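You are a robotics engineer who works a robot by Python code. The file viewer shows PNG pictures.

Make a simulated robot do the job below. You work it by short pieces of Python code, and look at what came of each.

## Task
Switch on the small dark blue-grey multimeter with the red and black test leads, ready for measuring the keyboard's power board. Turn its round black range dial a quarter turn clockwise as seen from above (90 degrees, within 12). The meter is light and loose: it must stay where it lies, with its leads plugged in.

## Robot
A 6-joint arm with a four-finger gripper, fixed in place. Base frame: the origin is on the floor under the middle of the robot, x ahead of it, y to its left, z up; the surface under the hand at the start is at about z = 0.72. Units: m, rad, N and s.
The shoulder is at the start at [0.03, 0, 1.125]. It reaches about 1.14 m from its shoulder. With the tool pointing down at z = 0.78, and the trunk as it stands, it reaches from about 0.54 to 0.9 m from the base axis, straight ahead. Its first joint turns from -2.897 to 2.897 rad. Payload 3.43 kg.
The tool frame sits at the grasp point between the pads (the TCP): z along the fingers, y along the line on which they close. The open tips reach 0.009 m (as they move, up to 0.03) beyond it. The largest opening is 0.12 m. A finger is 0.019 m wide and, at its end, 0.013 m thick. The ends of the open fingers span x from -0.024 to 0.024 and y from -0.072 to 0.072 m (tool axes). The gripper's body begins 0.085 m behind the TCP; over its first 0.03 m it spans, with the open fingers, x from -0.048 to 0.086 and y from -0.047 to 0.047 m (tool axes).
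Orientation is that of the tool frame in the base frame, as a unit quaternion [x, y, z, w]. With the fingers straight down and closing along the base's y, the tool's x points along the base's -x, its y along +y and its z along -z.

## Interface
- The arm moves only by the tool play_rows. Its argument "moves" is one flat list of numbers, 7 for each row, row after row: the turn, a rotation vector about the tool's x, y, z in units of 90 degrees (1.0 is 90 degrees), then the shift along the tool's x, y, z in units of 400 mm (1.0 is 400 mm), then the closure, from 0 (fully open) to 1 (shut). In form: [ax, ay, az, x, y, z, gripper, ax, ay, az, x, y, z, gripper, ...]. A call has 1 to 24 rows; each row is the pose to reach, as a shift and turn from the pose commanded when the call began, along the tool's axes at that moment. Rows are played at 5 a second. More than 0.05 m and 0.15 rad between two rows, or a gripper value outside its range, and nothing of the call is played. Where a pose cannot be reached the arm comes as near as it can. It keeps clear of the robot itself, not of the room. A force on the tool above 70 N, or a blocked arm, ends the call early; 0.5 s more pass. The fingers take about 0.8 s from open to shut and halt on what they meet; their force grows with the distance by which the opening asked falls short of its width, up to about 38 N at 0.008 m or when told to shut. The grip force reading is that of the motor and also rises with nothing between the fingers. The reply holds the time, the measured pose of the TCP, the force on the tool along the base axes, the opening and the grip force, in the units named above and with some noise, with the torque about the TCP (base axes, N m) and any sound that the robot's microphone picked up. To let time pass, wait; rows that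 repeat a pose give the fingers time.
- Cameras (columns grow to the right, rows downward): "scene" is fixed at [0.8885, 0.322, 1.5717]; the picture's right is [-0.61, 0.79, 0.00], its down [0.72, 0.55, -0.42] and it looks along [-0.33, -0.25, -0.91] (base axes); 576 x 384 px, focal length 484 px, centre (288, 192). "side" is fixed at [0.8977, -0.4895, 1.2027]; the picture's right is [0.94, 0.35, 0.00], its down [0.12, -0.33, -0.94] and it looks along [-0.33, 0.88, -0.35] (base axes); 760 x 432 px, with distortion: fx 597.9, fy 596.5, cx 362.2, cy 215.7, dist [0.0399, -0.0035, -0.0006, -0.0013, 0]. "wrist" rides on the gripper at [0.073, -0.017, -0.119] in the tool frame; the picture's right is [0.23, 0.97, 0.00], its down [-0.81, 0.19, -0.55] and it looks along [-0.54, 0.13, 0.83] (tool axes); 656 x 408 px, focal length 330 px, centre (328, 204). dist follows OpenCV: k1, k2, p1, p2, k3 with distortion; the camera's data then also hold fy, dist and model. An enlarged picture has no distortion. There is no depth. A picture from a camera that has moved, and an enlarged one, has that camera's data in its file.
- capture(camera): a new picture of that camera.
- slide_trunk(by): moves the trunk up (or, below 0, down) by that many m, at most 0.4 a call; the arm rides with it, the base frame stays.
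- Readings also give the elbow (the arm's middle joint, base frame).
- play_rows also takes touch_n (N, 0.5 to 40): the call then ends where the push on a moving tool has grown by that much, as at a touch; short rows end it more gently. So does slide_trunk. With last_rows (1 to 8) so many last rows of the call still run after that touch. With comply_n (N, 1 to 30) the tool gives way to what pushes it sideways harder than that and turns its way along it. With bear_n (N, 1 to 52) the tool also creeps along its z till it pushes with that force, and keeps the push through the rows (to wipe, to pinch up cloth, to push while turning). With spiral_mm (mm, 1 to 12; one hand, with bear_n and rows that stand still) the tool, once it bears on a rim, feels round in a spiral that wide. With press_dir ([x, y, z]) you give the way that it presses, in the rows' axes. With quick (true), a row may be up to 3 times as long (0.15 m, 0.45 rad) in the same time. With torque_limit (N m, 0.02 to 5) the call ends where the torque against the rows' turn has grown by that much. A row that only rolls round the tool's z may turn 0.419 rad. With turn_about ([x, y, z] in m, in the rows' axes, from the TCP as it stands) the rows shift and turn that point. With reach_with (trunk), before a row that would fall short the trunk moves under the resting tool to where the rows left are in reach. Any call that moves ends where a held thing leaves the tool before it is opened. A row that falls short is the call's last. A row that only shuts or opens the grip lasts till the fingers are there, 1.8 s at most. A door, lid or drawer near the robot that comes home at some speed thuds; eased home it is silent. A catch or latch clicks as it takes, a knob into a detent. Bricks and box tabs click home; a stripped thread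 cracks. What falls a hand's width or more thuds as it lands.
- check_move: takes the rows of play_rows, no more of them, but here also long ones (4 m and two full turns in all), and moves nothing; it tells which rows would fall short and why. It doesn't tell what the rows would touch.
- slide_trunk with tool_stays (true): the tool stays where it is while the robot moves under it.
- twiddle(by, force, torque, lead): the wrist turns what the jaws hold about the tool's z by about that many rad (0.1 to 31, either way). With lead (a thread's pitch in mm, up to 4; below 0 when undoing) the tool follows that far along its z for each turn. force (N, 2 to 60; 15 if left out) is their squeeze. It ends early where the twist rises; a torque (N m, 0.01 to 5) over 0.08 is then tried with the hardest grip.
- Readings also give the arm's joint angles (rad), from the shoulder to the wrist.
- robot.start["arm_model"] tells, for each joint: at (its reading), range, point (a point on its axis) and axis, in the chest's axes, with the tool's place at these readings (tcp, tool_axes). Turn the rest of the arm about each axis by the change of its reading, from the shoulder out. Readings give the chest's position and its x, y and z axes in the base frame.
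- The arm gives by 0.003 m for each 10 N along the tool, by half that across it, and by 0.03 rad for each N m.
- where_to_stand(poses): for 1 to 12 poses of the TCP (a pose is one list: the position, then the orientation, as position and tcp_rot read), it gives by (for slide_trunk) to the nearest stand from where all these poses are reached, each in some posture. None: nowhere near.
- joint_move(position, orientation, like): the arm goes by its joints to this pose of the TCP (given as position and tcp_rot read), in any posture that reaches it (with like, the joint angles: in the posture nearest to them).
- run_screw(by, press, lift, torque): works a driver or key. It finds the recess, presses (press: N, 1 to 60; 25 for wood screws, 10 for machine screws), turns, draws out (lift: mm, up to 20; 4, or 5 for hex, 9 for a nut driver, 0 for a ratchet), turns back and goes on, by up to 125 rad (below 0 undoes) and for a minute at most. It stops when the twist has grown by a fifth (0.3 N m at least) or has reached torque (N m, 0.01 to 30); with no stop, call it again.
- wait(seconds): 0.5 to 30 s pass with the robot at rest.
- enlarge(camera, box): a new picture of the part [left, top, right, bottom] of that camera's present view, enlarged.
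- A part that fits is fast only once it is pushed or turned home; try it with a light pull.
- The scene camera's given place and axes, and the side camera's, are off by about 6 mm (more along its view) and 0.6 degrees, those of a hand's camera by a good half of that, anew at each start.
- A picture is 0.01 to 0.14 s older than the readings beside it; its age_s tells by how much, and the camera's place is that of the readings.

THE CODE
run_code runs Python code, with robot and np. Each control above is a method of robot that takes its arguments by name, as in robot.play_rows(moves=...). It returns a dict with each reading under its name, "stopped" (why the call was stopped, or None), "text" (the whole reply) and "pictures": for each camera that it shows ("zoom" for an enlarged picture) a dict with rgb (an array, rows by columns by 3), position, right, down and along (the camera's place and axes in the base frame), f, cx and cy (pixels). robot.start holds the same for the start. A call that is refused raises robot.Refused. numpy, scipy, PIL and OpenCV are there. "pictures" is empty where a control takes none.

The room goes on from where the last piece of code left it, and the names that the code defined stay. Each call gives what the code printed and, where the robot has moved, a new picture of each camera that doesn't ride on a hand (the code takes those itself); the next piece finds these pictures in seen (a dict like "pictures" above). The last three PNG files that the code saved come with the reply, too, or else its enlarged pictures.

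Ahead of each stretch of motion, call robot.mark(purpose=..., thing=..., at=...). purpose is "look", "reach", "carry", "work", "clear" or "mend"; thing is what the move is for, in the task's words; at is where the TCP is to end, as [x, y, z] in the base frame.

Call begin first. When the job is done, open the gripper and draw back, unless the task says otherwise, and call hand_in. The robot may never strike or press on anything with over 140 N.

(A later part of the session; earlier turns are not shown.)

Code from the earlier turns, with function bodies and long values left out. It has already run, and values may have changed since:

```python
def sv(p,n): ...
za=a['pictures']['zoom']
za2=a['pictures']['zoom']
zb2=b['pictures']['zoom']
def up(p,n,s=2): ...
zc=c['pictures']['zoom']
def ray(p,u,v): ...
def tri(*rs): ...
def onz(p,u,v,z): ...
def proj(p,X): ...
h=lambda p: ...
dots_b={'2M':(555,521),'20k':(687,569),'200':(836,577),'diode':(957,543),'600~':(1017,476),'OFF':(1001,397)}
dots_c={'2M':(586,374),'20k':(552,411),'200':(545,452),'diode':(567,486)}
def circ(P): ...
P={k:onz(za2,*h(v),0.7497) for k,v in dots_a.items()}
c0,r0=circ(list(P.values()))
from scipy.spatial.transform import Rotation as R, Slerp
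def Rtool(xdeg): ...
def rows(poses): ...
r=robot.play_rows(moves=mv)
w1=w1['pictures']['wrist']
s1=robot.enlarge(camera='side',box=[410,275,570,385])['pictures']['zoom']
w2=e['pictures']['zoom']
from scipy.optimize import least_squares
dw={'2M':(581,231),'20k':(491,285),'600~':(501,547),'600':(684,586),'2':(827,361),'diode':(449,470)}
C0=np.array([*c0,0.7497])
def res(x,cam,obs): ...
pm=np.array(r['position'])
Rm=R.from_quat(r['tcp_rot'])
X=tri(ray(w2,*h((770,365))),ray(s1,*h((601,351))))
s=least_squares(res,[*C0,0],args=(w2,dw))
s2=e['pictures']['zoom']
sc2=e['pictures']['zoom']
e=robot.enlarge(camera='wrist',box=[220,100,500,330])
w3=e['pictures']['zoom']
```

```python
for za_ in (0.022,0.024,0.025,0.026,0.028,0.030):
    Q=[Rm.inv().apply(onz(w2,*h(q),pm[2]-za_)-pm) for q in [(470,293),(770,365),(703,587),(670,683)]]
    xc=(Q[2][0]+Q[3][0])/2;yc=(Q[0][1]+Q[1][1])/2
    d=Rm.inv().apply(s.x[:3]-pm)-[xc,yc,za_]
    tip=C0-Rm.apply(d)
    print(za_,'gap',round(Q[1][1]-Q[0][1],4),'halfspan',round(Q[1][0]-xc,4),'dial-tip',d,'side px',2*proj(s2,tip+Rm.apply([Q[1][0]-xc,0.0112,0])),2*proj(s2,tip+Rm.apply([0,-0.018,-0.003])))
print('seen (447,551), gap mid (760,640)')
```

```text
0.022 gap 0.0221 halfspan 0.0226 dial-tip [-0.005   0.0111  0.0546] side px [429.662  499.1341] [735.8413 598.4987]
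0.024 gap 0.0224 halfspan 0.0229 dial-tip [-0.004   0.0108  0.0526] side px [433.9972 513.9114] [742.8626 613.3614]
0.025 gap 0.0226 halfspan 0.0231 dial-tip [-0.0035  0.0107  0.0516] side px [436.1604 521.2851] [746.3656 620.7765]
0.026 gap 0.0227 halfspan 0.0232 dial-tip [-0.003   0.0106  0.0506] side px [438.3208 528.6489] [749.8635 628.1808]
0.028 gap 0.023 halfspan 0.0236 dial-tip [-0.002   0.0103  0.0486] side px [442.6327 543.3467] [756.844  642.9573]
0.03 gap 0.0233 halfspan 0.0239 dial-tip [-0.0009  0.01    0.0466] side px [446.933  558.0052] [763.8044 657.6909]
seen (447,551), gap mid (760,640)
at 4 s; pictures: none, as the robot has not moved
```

```python
cmd_p=pm.copy();cmd_R=Rtool(210.0)
goal=np.array([0.8051,0.2253,0.7855])
poses=[]
for sx,sz in [(0.25,0.1),(0.6,0.28),(0.88,0.5),(1,0.72),(1,0.9),(1,1)]:
    p=cmd_p+(goal-cmd_p)*[sx,sx,sz];poses.append((p,cmd_R,0.82))
robot.mark(purpose='reach',thing='range dial of the multimeter',at=goal.tolist())
r=robot.play_rows(moves=rows(poses),touch_n=5);print(r['text']);cmd_p=goal.copy()
w4=robot.enlarge(camera='wrist',box=[260,100,420,230])['pictures']['zoom'];up(w4,'a.png')
s3=robot.enlarge(camera='side',box=[440,315,540,380])['pictures']['zoom'];up(s3,'b.png')
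```

```text
clock: 6.6
position: [0.8044, 0.2269, 0.7853]
tcp_rot: [-0.259, 0.966, -0.001, -0.001]
ft_force: [0.4, -0.8, -0.3]
ft_torque: [0.05, 0.0, 0.04]
finger_gap: 0.0224
gripper_force: 0.2
joint angles: [-0.284, 1.241, 0.0, 2.204, -0.002, 1.569, -0.241]
elbow: [0.4082, 0.1083, 1.2579]
joints allow a turn about the tool's z of: [3.142, -2.618]
trunk travel left (down, up): [-0.111, 0.429]
chest position: [0.0058, 0.0023, 1.1233]
chest axes: [[1.0, 0.0, -0.0044], [0.0, 1.0, -0.0018], [0.0044, 0.0018, 1.0]]
at 7 s; pictures: scene, side, a.png, b.png
```

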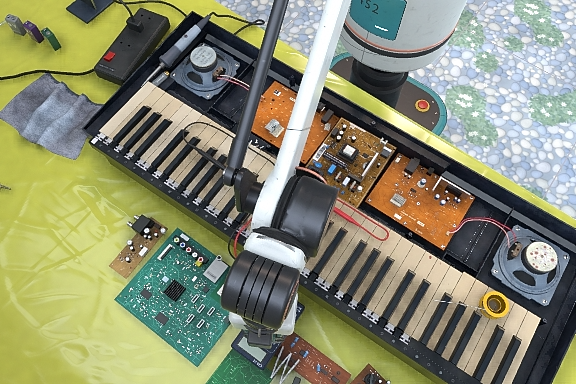

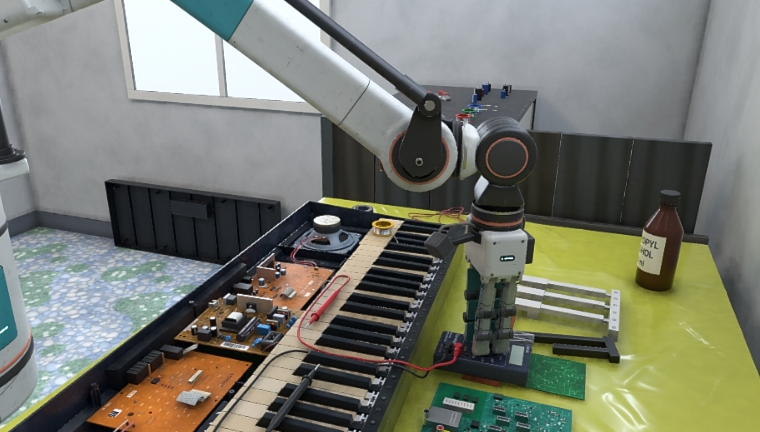

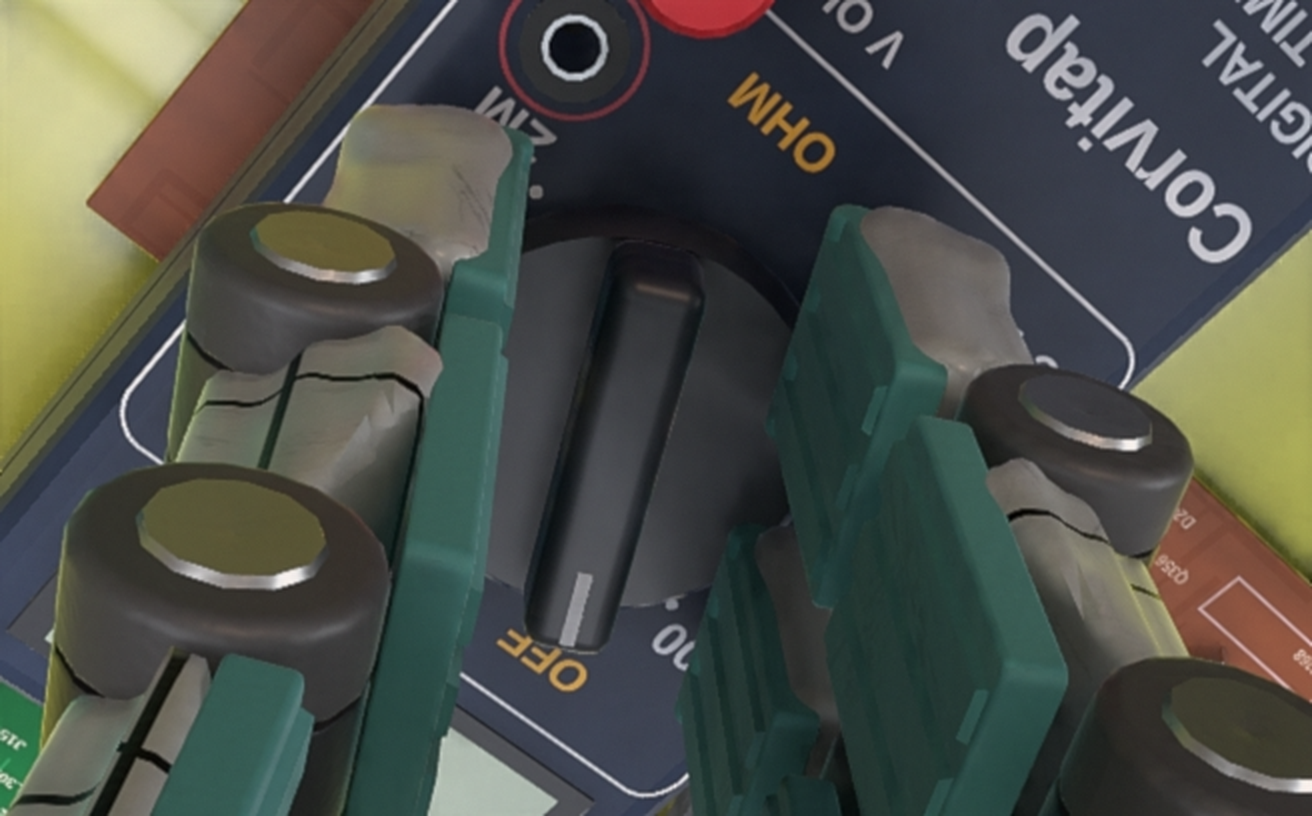

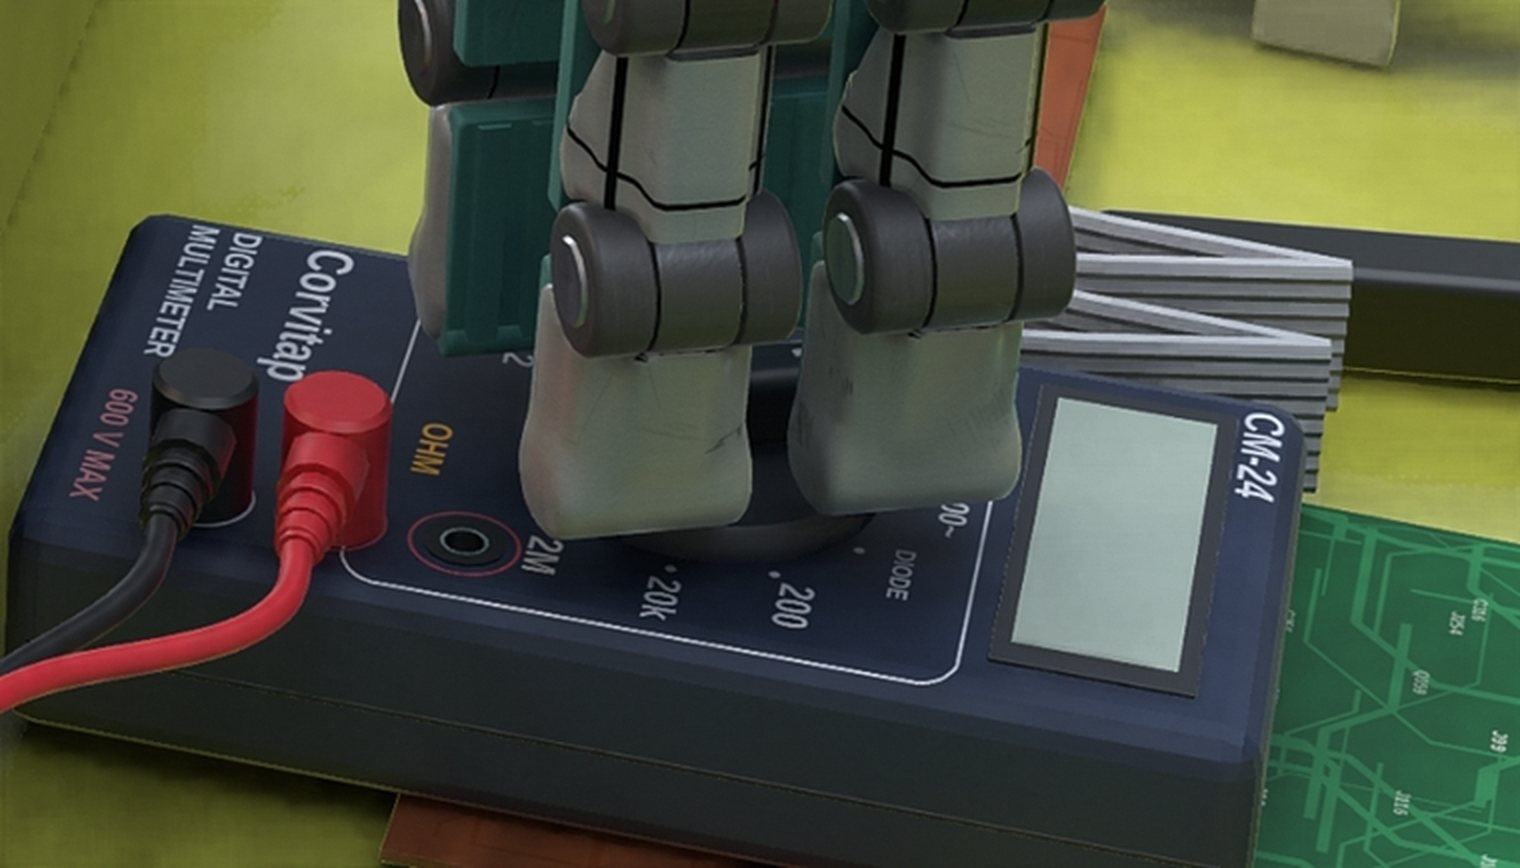

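```python
pm=np.array(r['position']);Rm=R.from_quat(r['tcp_rot'])
ob={'2M':(536,192),'600':(672,603),'jack':(575,47),'lcd':(557,802)}
s4=least_squares(res,[*C0,0],args=(w4,ob));print(s4.x,np.degrees(s4.x[3]),s4.fun)
T=lambda X:Rm.inv().apply(X-pm)
print('cam',T(w4['position']))
for za_ in (0.026,0.028,0.029,0.030):
    Q=[T(onz(w4,*h(q),pm[2]-za_)) for q in [(533,136),(833,208),(766,430),(733,526),(676,708)]]
    xc=(Q[2][0]+Q[3][0])/2;yc=(Q[0][1]+Q[1][1])/2
    d=T(s4.x[:3])-[xc,yc,za_];tip=C0-Rm.apply(d)
    print(za_,Q[1],Q[4],'dial-tip',d,2*proj(s3,tip+Rm.apply([Q[1][0]-xc,0.0112,0])))
print('seen 447,356')
print('mark',[T(onz(w4,*h(q),s4.x[2]+0.0115)) for q in [(584,573),(567,645),(660,295)]])
```

```text
[ 0.8043  0.2297  0.7497 -0.0081] -0.46227009797502383 [-0.2698 -1.3534 -0.7658  1.2768  0.239   0.6907  0.8378 -0.5955]
cam [ 0.0738 -0.0177 -0.119 ]
0.026 [0.0232 0.0135 0.026 ] [-0.0228  0.0137  0.0259] dial-tip [-0.0014  0.0004  0.0096] [438.8843 340.0751]
0.028 [0.0225 0.0139 0.028 ] [-0.0242  0.0141  0.0279] dial-tip [-0.0004  0.0001  0.0076] [443.3861 355.0278]
0.029 [0.0221 0.0141 0.029 ] [-0.0248  0.0144  0.0289] dial-tip [0.0001 0.     0.0066] [445.6325 362.4896]
0.03 [0.0218 0.0143 0.03  ] [-0.0255  0.0146  0.0299] dial-tip [ 0.0006 -0.0001  0.0056] [447.8761 369.9416]
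seen 447,356
mark [array([-0.0104,  0.0027,  0.0241]), array([-0.0175,  0.0029,  0.0241]), array([0.0143, 0.0025, 0.0241])]
at 7 s; pictures: none, as the robot has not moved
```

```python
cmd_p=pm.copy()
goal=cmd_p+[0,0,-0.0028]
robot.mark(purpose='reach',thing='range dial of the multimeter',at=goal.tolist())
r=robot.play_rows(moves=rows([(goal,cmd_R,0.87),(goal,cmd_R,1.0)]));print(r['text']);cmd_p=goal.copy()
w5=robot.enlarge(camera='wrist',box=[220,40,480,260])['pictures']['zoom'];up(w5,'a.png')
s5=robot.enlarge(camera='side',box=[440,315,540,380])['pictures']['zoom'];up(s5,'b.png')
```

```text
clock: 7.2
position: [0.8048, 0.2262, 0.783]
tcp_rot: [-0.262, 0.965, -0.001, 0.0]
ft_force: [0.4, -1.3, 0.8]
ft_torque: [-0.03, -0.02, 0.03]
finger_gap: 0.0074
gripper_force: 37.8
joint angles: [-0.284, 1.243, 0.0, 2.21, -0.002, 1.566, -0.246]
elbow: [0.4047, 0.1093, 1.257]
joints allow a turn about the tool's z of: [3.142, -2.618]
trunk travel left (down, up): [-0.111, 0.429]
chest position: [0.0056, 0.0022, 1.1233]
chest axes: [[1.0, 0.0, -0.0043], [0.0, 1.0, -0.0017], [0.0043, 0.0017, 1.0]]
at 7 s; pictures: scene, side, a.png, b.png
```

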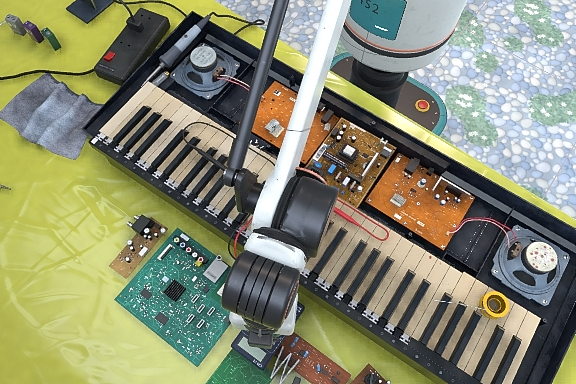

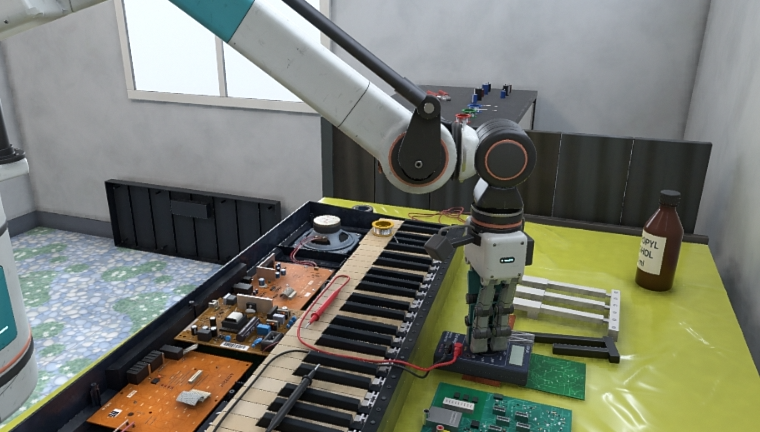

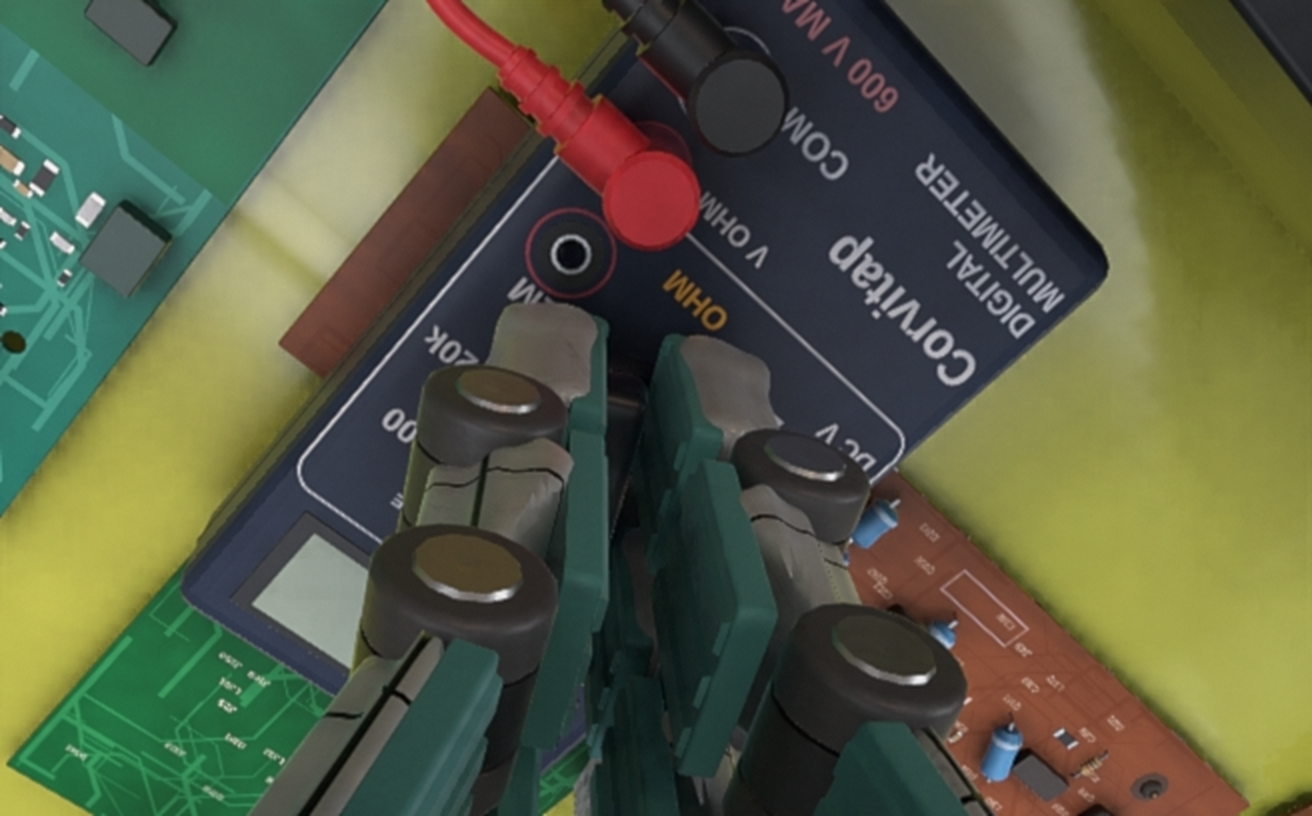

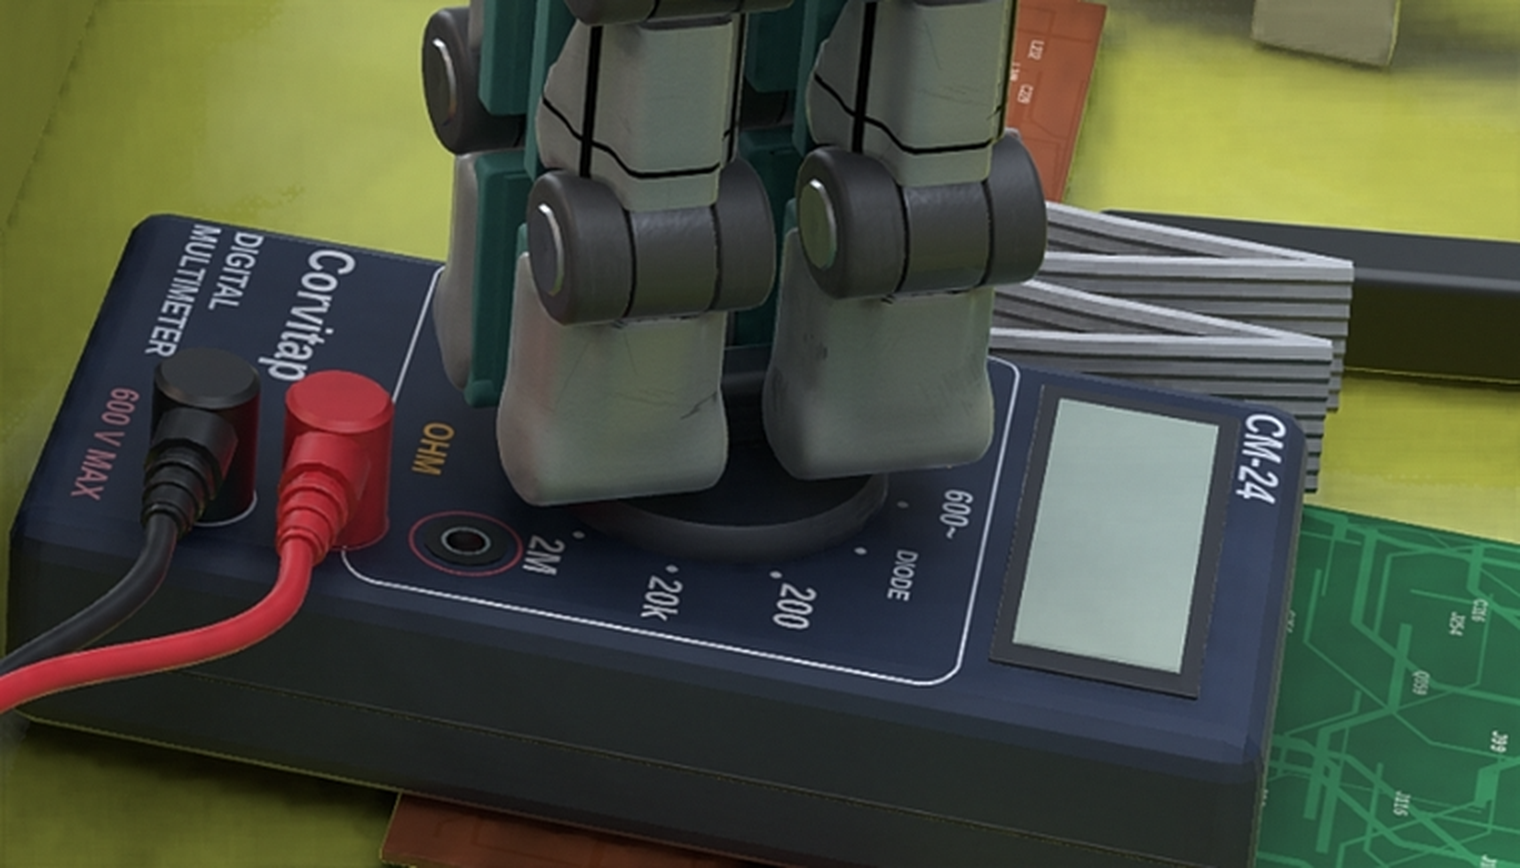

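```python
robot.mark(purpose='work',thing='range dial of the multimeter',at=cmd_p.tolist())
mv=[]
for a in (0,0,0,2,6,12,18,24,30): mv+=[0,0,a/90,0,0,0,1.0]
r=robot.play_rows(moves=mv,bear_n=12,torque_limit=0.6);print(r['text'])
w6=robot.enlarge(camera='wrist',box=[220,40,480,260])['pictures']['zoom'];up(w6,'a.png')
s6=robot.enlarge(camera='side',box=[440,315,540,380])['pictures']['zoom'];up(s6,'b.png')
def head(r): 
    x=R.from_quat(r['tcp_rot']).apply([1,0,0]);return np.degrees(np.arctan2(x[1],x[0]))%360
print(head(r))
```

```text
clock: 9.4
position: [0.8048, 0.2266, 0.7828]
tcp_rot: [-0.005, 1.0, -0.001, 0.001]
ft_force: [-3.0, 1.1, 13.1]
ft_torque: [0.04, -0.02, -0.01]
finger_gap: 0.0074
gripper_force: 37.7
joint angles: [-0.284, 1.25, 0.0, 2.206, -0.002, 1.566, 0.274]
elbow: [0.4089, 0.1124, 1.2557]
joints allow a turn about the tool's z of: [2.618, -3.142]
trunk travel left (down, up): [-0.111, 0.429]
chest position: [0.0026, 0.0013, 1.124]
chest axes: [[1.0, 0.0, -0.0029], [0.0, 1.0, -0.0014], [0.0029, 0.0014, 1.0]]
heard: click
180.57306760351688
at 9 s; pictures: scene, side, a.png, b.png
```

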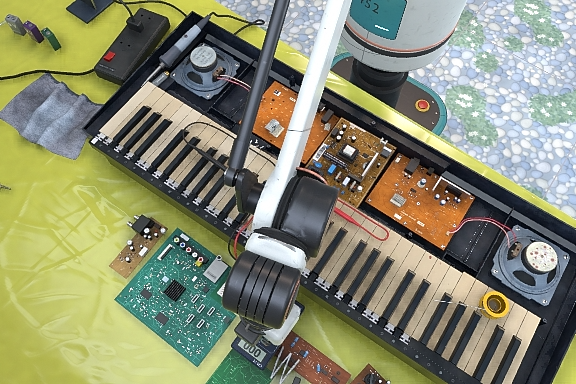

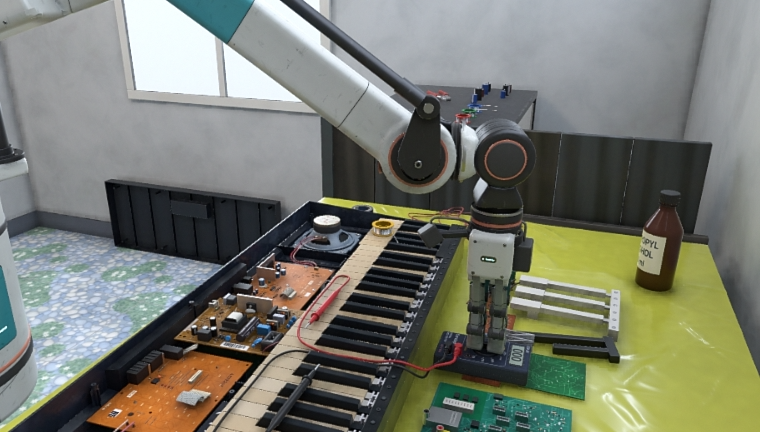

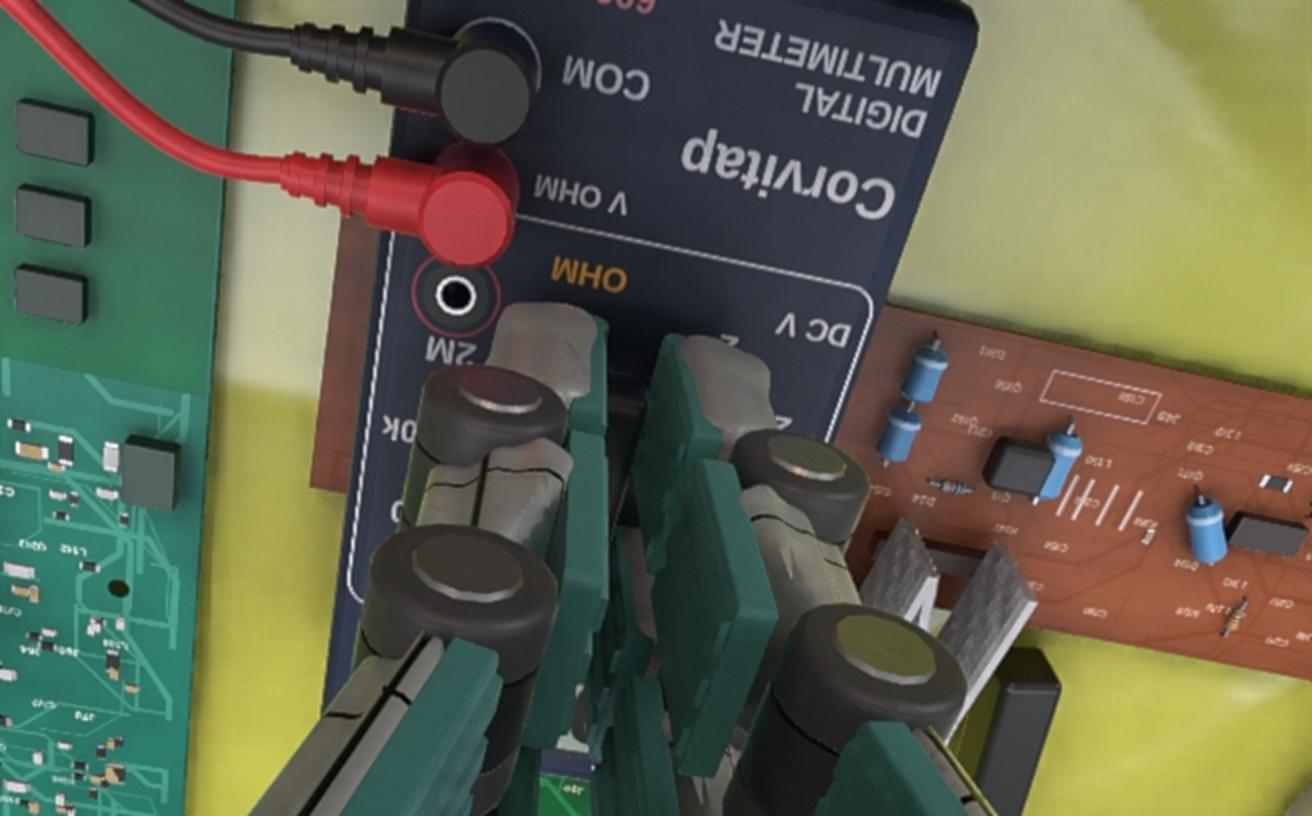

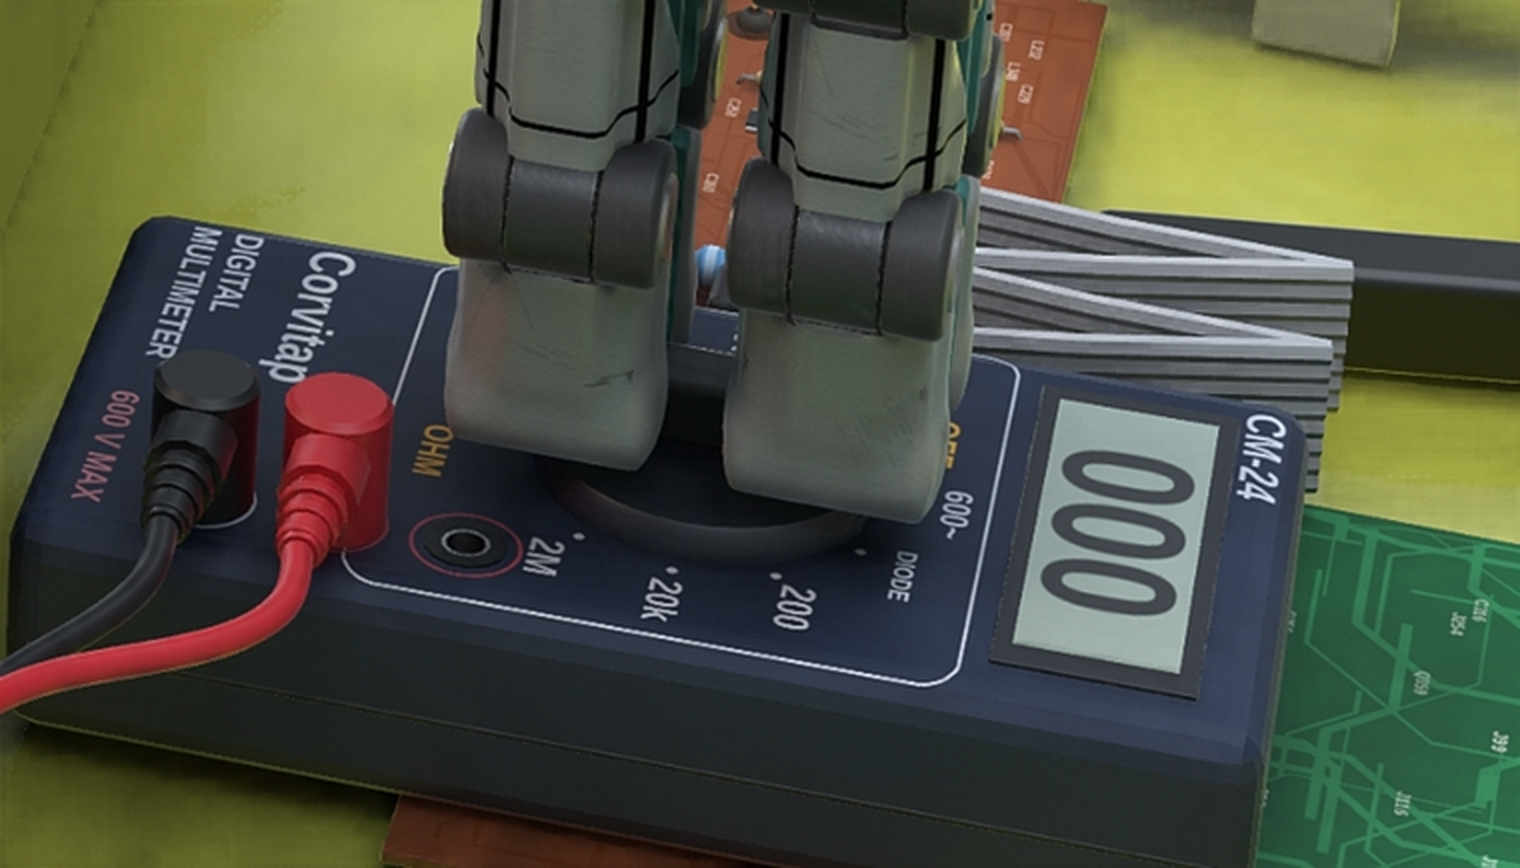

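```python
robot.mark(purpose='work',thing='range dial of the multimeter',at=cmd_p.tolist())
mv=[]
for a in (5,12,19,26,33,40,47,53,58,60.2): mv+=[0,0,a/90,0,0,0,1.0]
r=robot.play_rows(moves=mv,bear_n=12,torque_limit=0.6);print(r['text'])
w7=robot.enlarge(camera='wrist',box=[220,40,480,260])['pictures']['zoom'];up(w7,'a.png')
s7=robot.enlarge(camera='side',box=[440,315,540,380])['pictures']['zoom'];up(s7,'b.png')
print(head(r))
```

```text
clock: 11.7
position: [0.8049, 0.2265, 0.7828]
tcp_rot: [0.497, 0.868, 0.0, 0.001]
ft_force: [0.0, 0.0, 12.9]
ft_torque: [-0.05, 0.03, 0.02]
finger_gap: 0.0074
gripper_force: 38.1
joint angles: [-0.284, 1.25, 0.0, 2.206, -0.002, 1.567, 1.325]
elbow: [0.4089, 0.1124, 1.2557]
joints allow a turn about the tool's z of: [1.571, -4.189]
trunk travel left (down, up): [-0.111, 0.429]
chest position: [0.0028, 0.0012, 1.124]
chest axes: [[1.0, -0.0001, -0.0031], [0.0001, 1.0, -0.0014], [0.0031, 0.0014, 1.0]]
heard: click, click
120.41071620008495
at 12 s; pictures: scene, side, a.png, b.png
```

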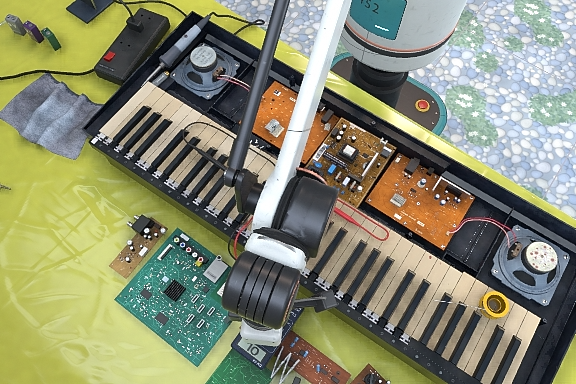

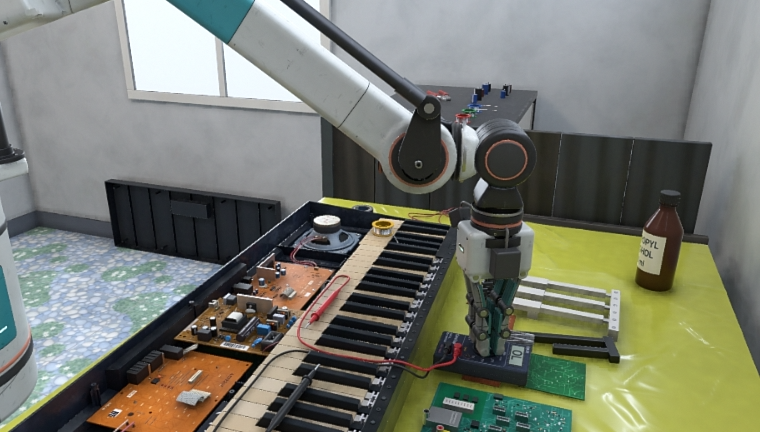

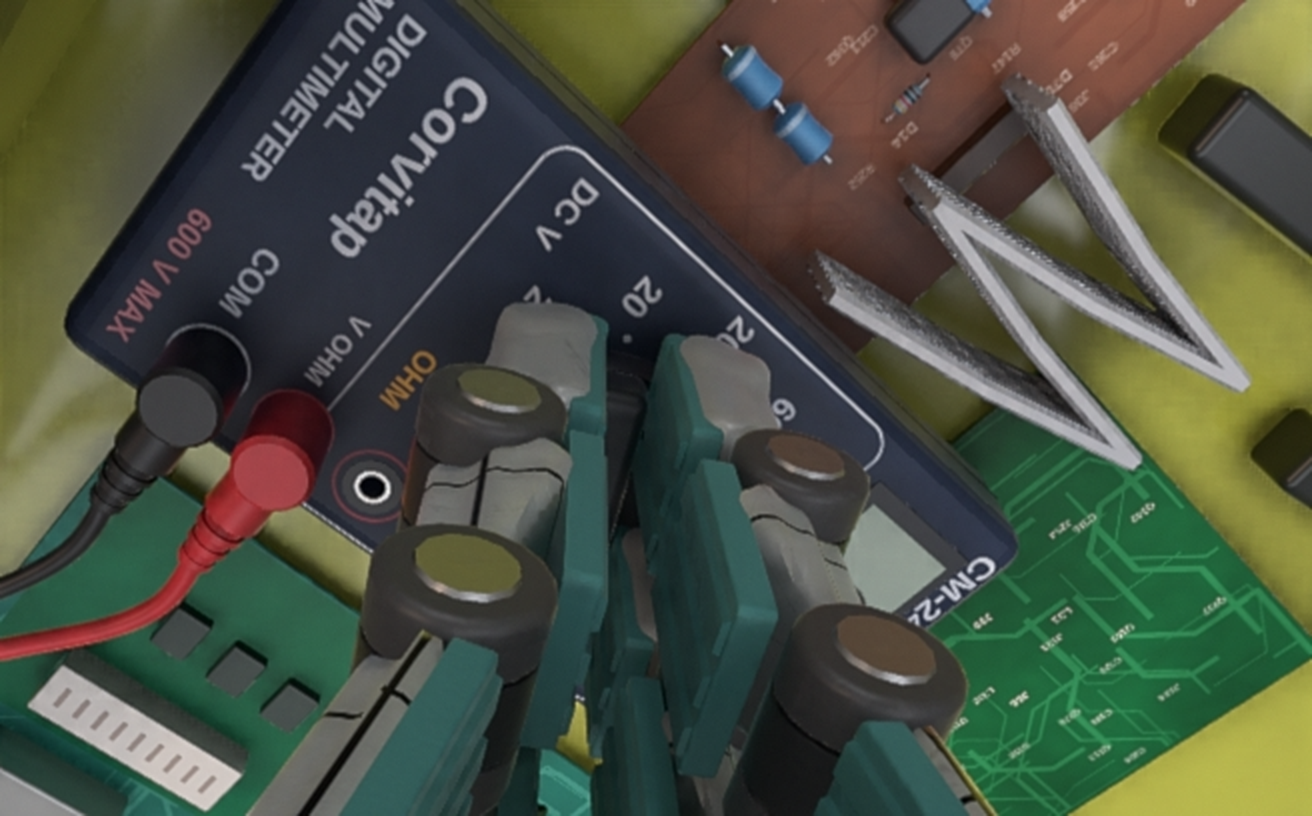

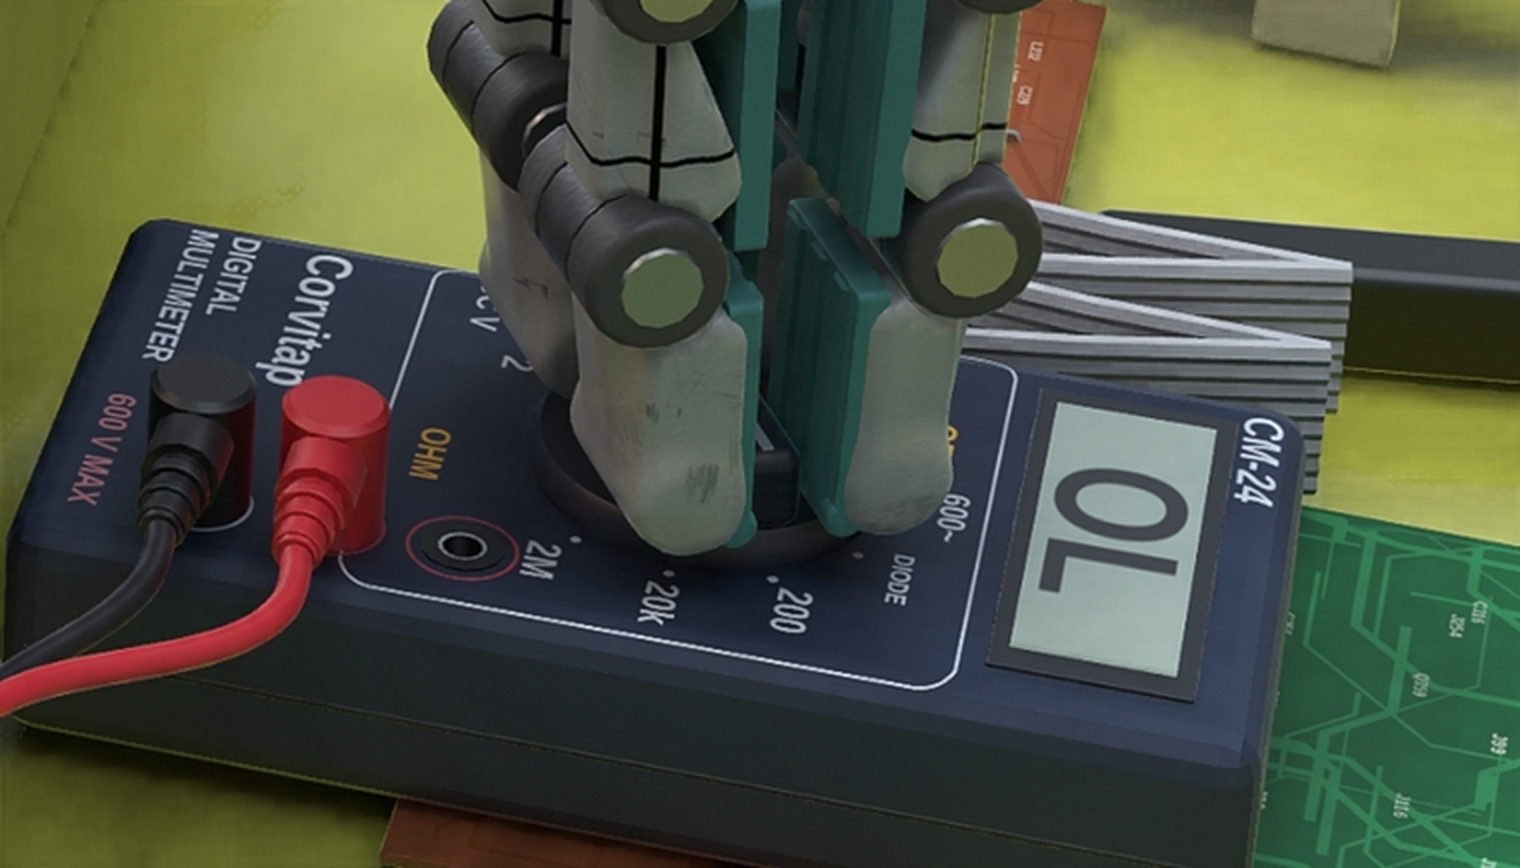

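```python
cmd_R=Rtool(head(r));p0=np.array(r['position']);cmd_p=p0+[0,0,-0.0035]
goal=np.array([0.75,0.17,0.95]);ctrl=p0+[0,0,0.14]
poses=[(p0,cmd_R,1.0),(p0,cmd_R,0.84)]
N=9
for i in range(1,N+1):
    u=i/N;t=3*u*u-2*u**3;p=(1-t)**2*p0+2*t*(1-t)*ctrl+t*t*goal
    poses.append((p,cmd_R,float(0.84*np.clip(1-(p[2]-p0[2]-0.035)/0.11,0,1))))
for p in poses: print(p[0],round(p[2],2))
mv=rows(poses);print(robot.check_move(moves=mv)['text'])
robot.mark(purpose='clear',thing='range dial of the multimeter',at=goal.tolist())
r=robot.play_rows(moves=mv);print(r['text'])
f1=robot.enlarge(camera='scene',box=[215,275,325,380])['pictures']['zoom'];sv(f1,'a.png')
f2=robot.enlarge(camera='scene',box=[232,303,304,351])['pictures']['zoom'];up(f2,'b.png')
f3=robot.enlarge(camera='side',box=[420,305,560,405])['pictures']['zoom'];sv(f3,'c.png')
```

```text
[0.8049 0.2265 0.7828] 1.0
[0.8049 0.2265 0.7828] 0.84
[0.8048 0.2264 0.7923] 0.84
[0.804  0.2256 0.8163] 0.84
[0.8012 0.2227 0.8478] 0.61
[0.7954 0.2167 0.8799] 0.37
[0.7862 0.2073 0.9077] 0.15
[0.7748 0.1955 0.9283] 0.0
[0.763  0.1834 0.9413] 0.0
[0.7537 0.1738 0.948 ] 0.0
[0.75 0.17 0.95] 0.0
every row is in reach
clock: 14.4
position: [0.75, 0.171, 0.9487]
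tcp_rot: [0.497, 0.868, -0.002, -0.001]
ft_force: [0.2, -0.8, 0.1]
ft_torque: [-0.01, 0.02, 0.0]
finger_gap: 0.12
gripper_force: 0.0
joint angles: [-0.234, 0.843, 0.0, 2.136, -0.002, 1.569, 1.274]
elbow: [0.3322, 0.0697, 1.3992]
joints allow a turn about the tool's z of: [1.745, -4.189]
trunk travel left (down, up): [-0.111, 0.429]
chest position: [0.0034, 0.0008, 1.1241]
chest axes: [[1.0, 0.0001, -0.0038], [-0.0001, 1.0, -0.0014], [0.0038, 0.0014, 1.0]]
at 14 s; pictures: scene, side, a.png, b.png, c.png
```

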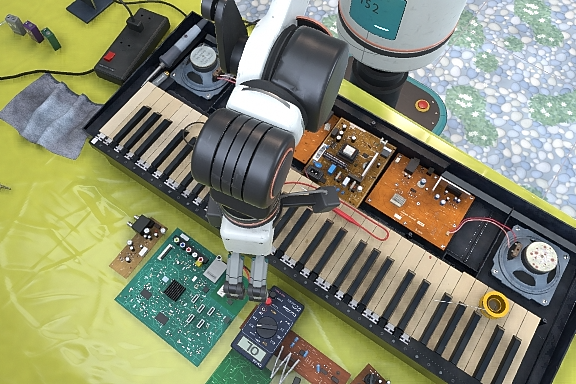

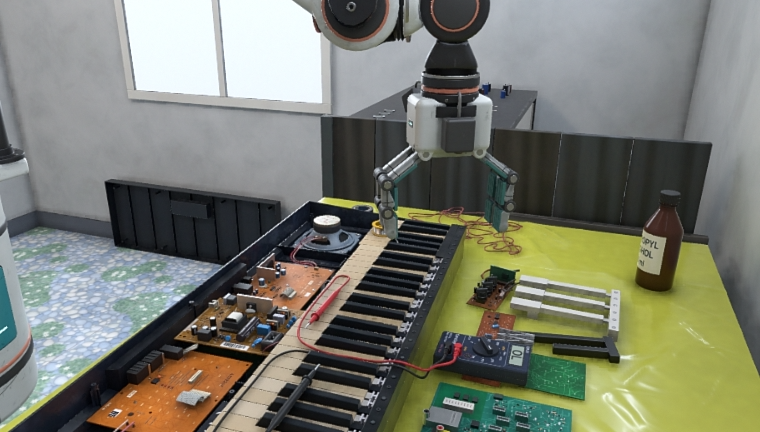

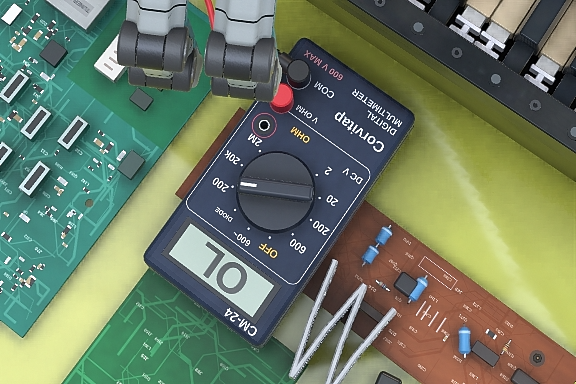

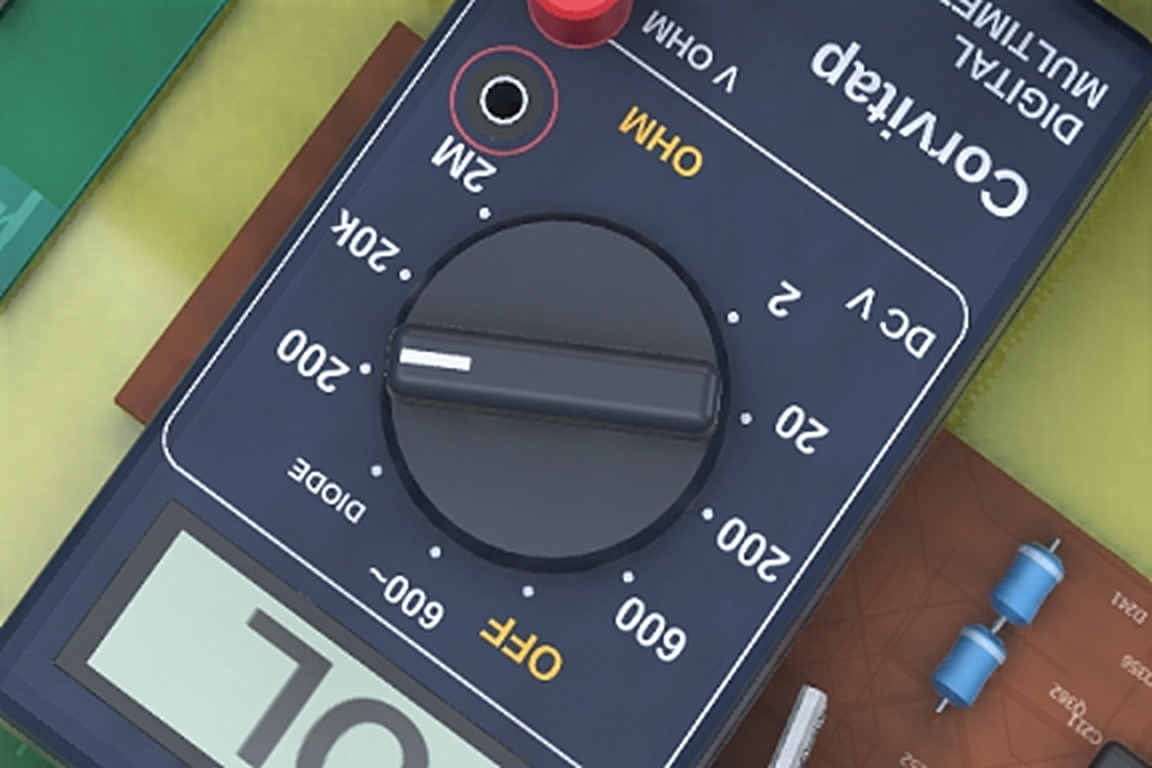

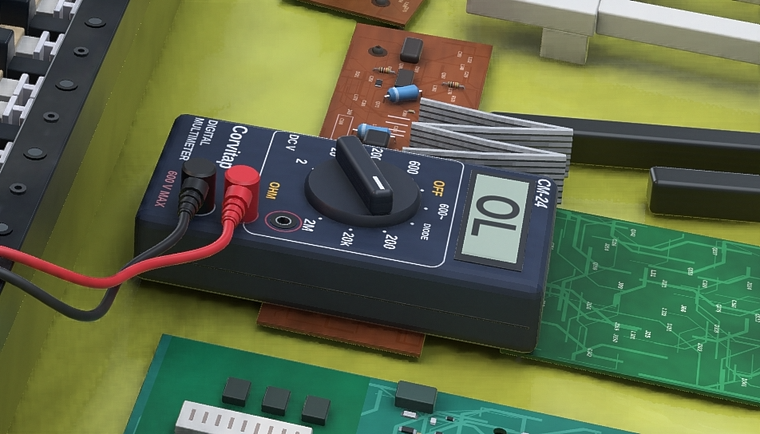

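Request:
hand_in()

```text
Handed in.
```

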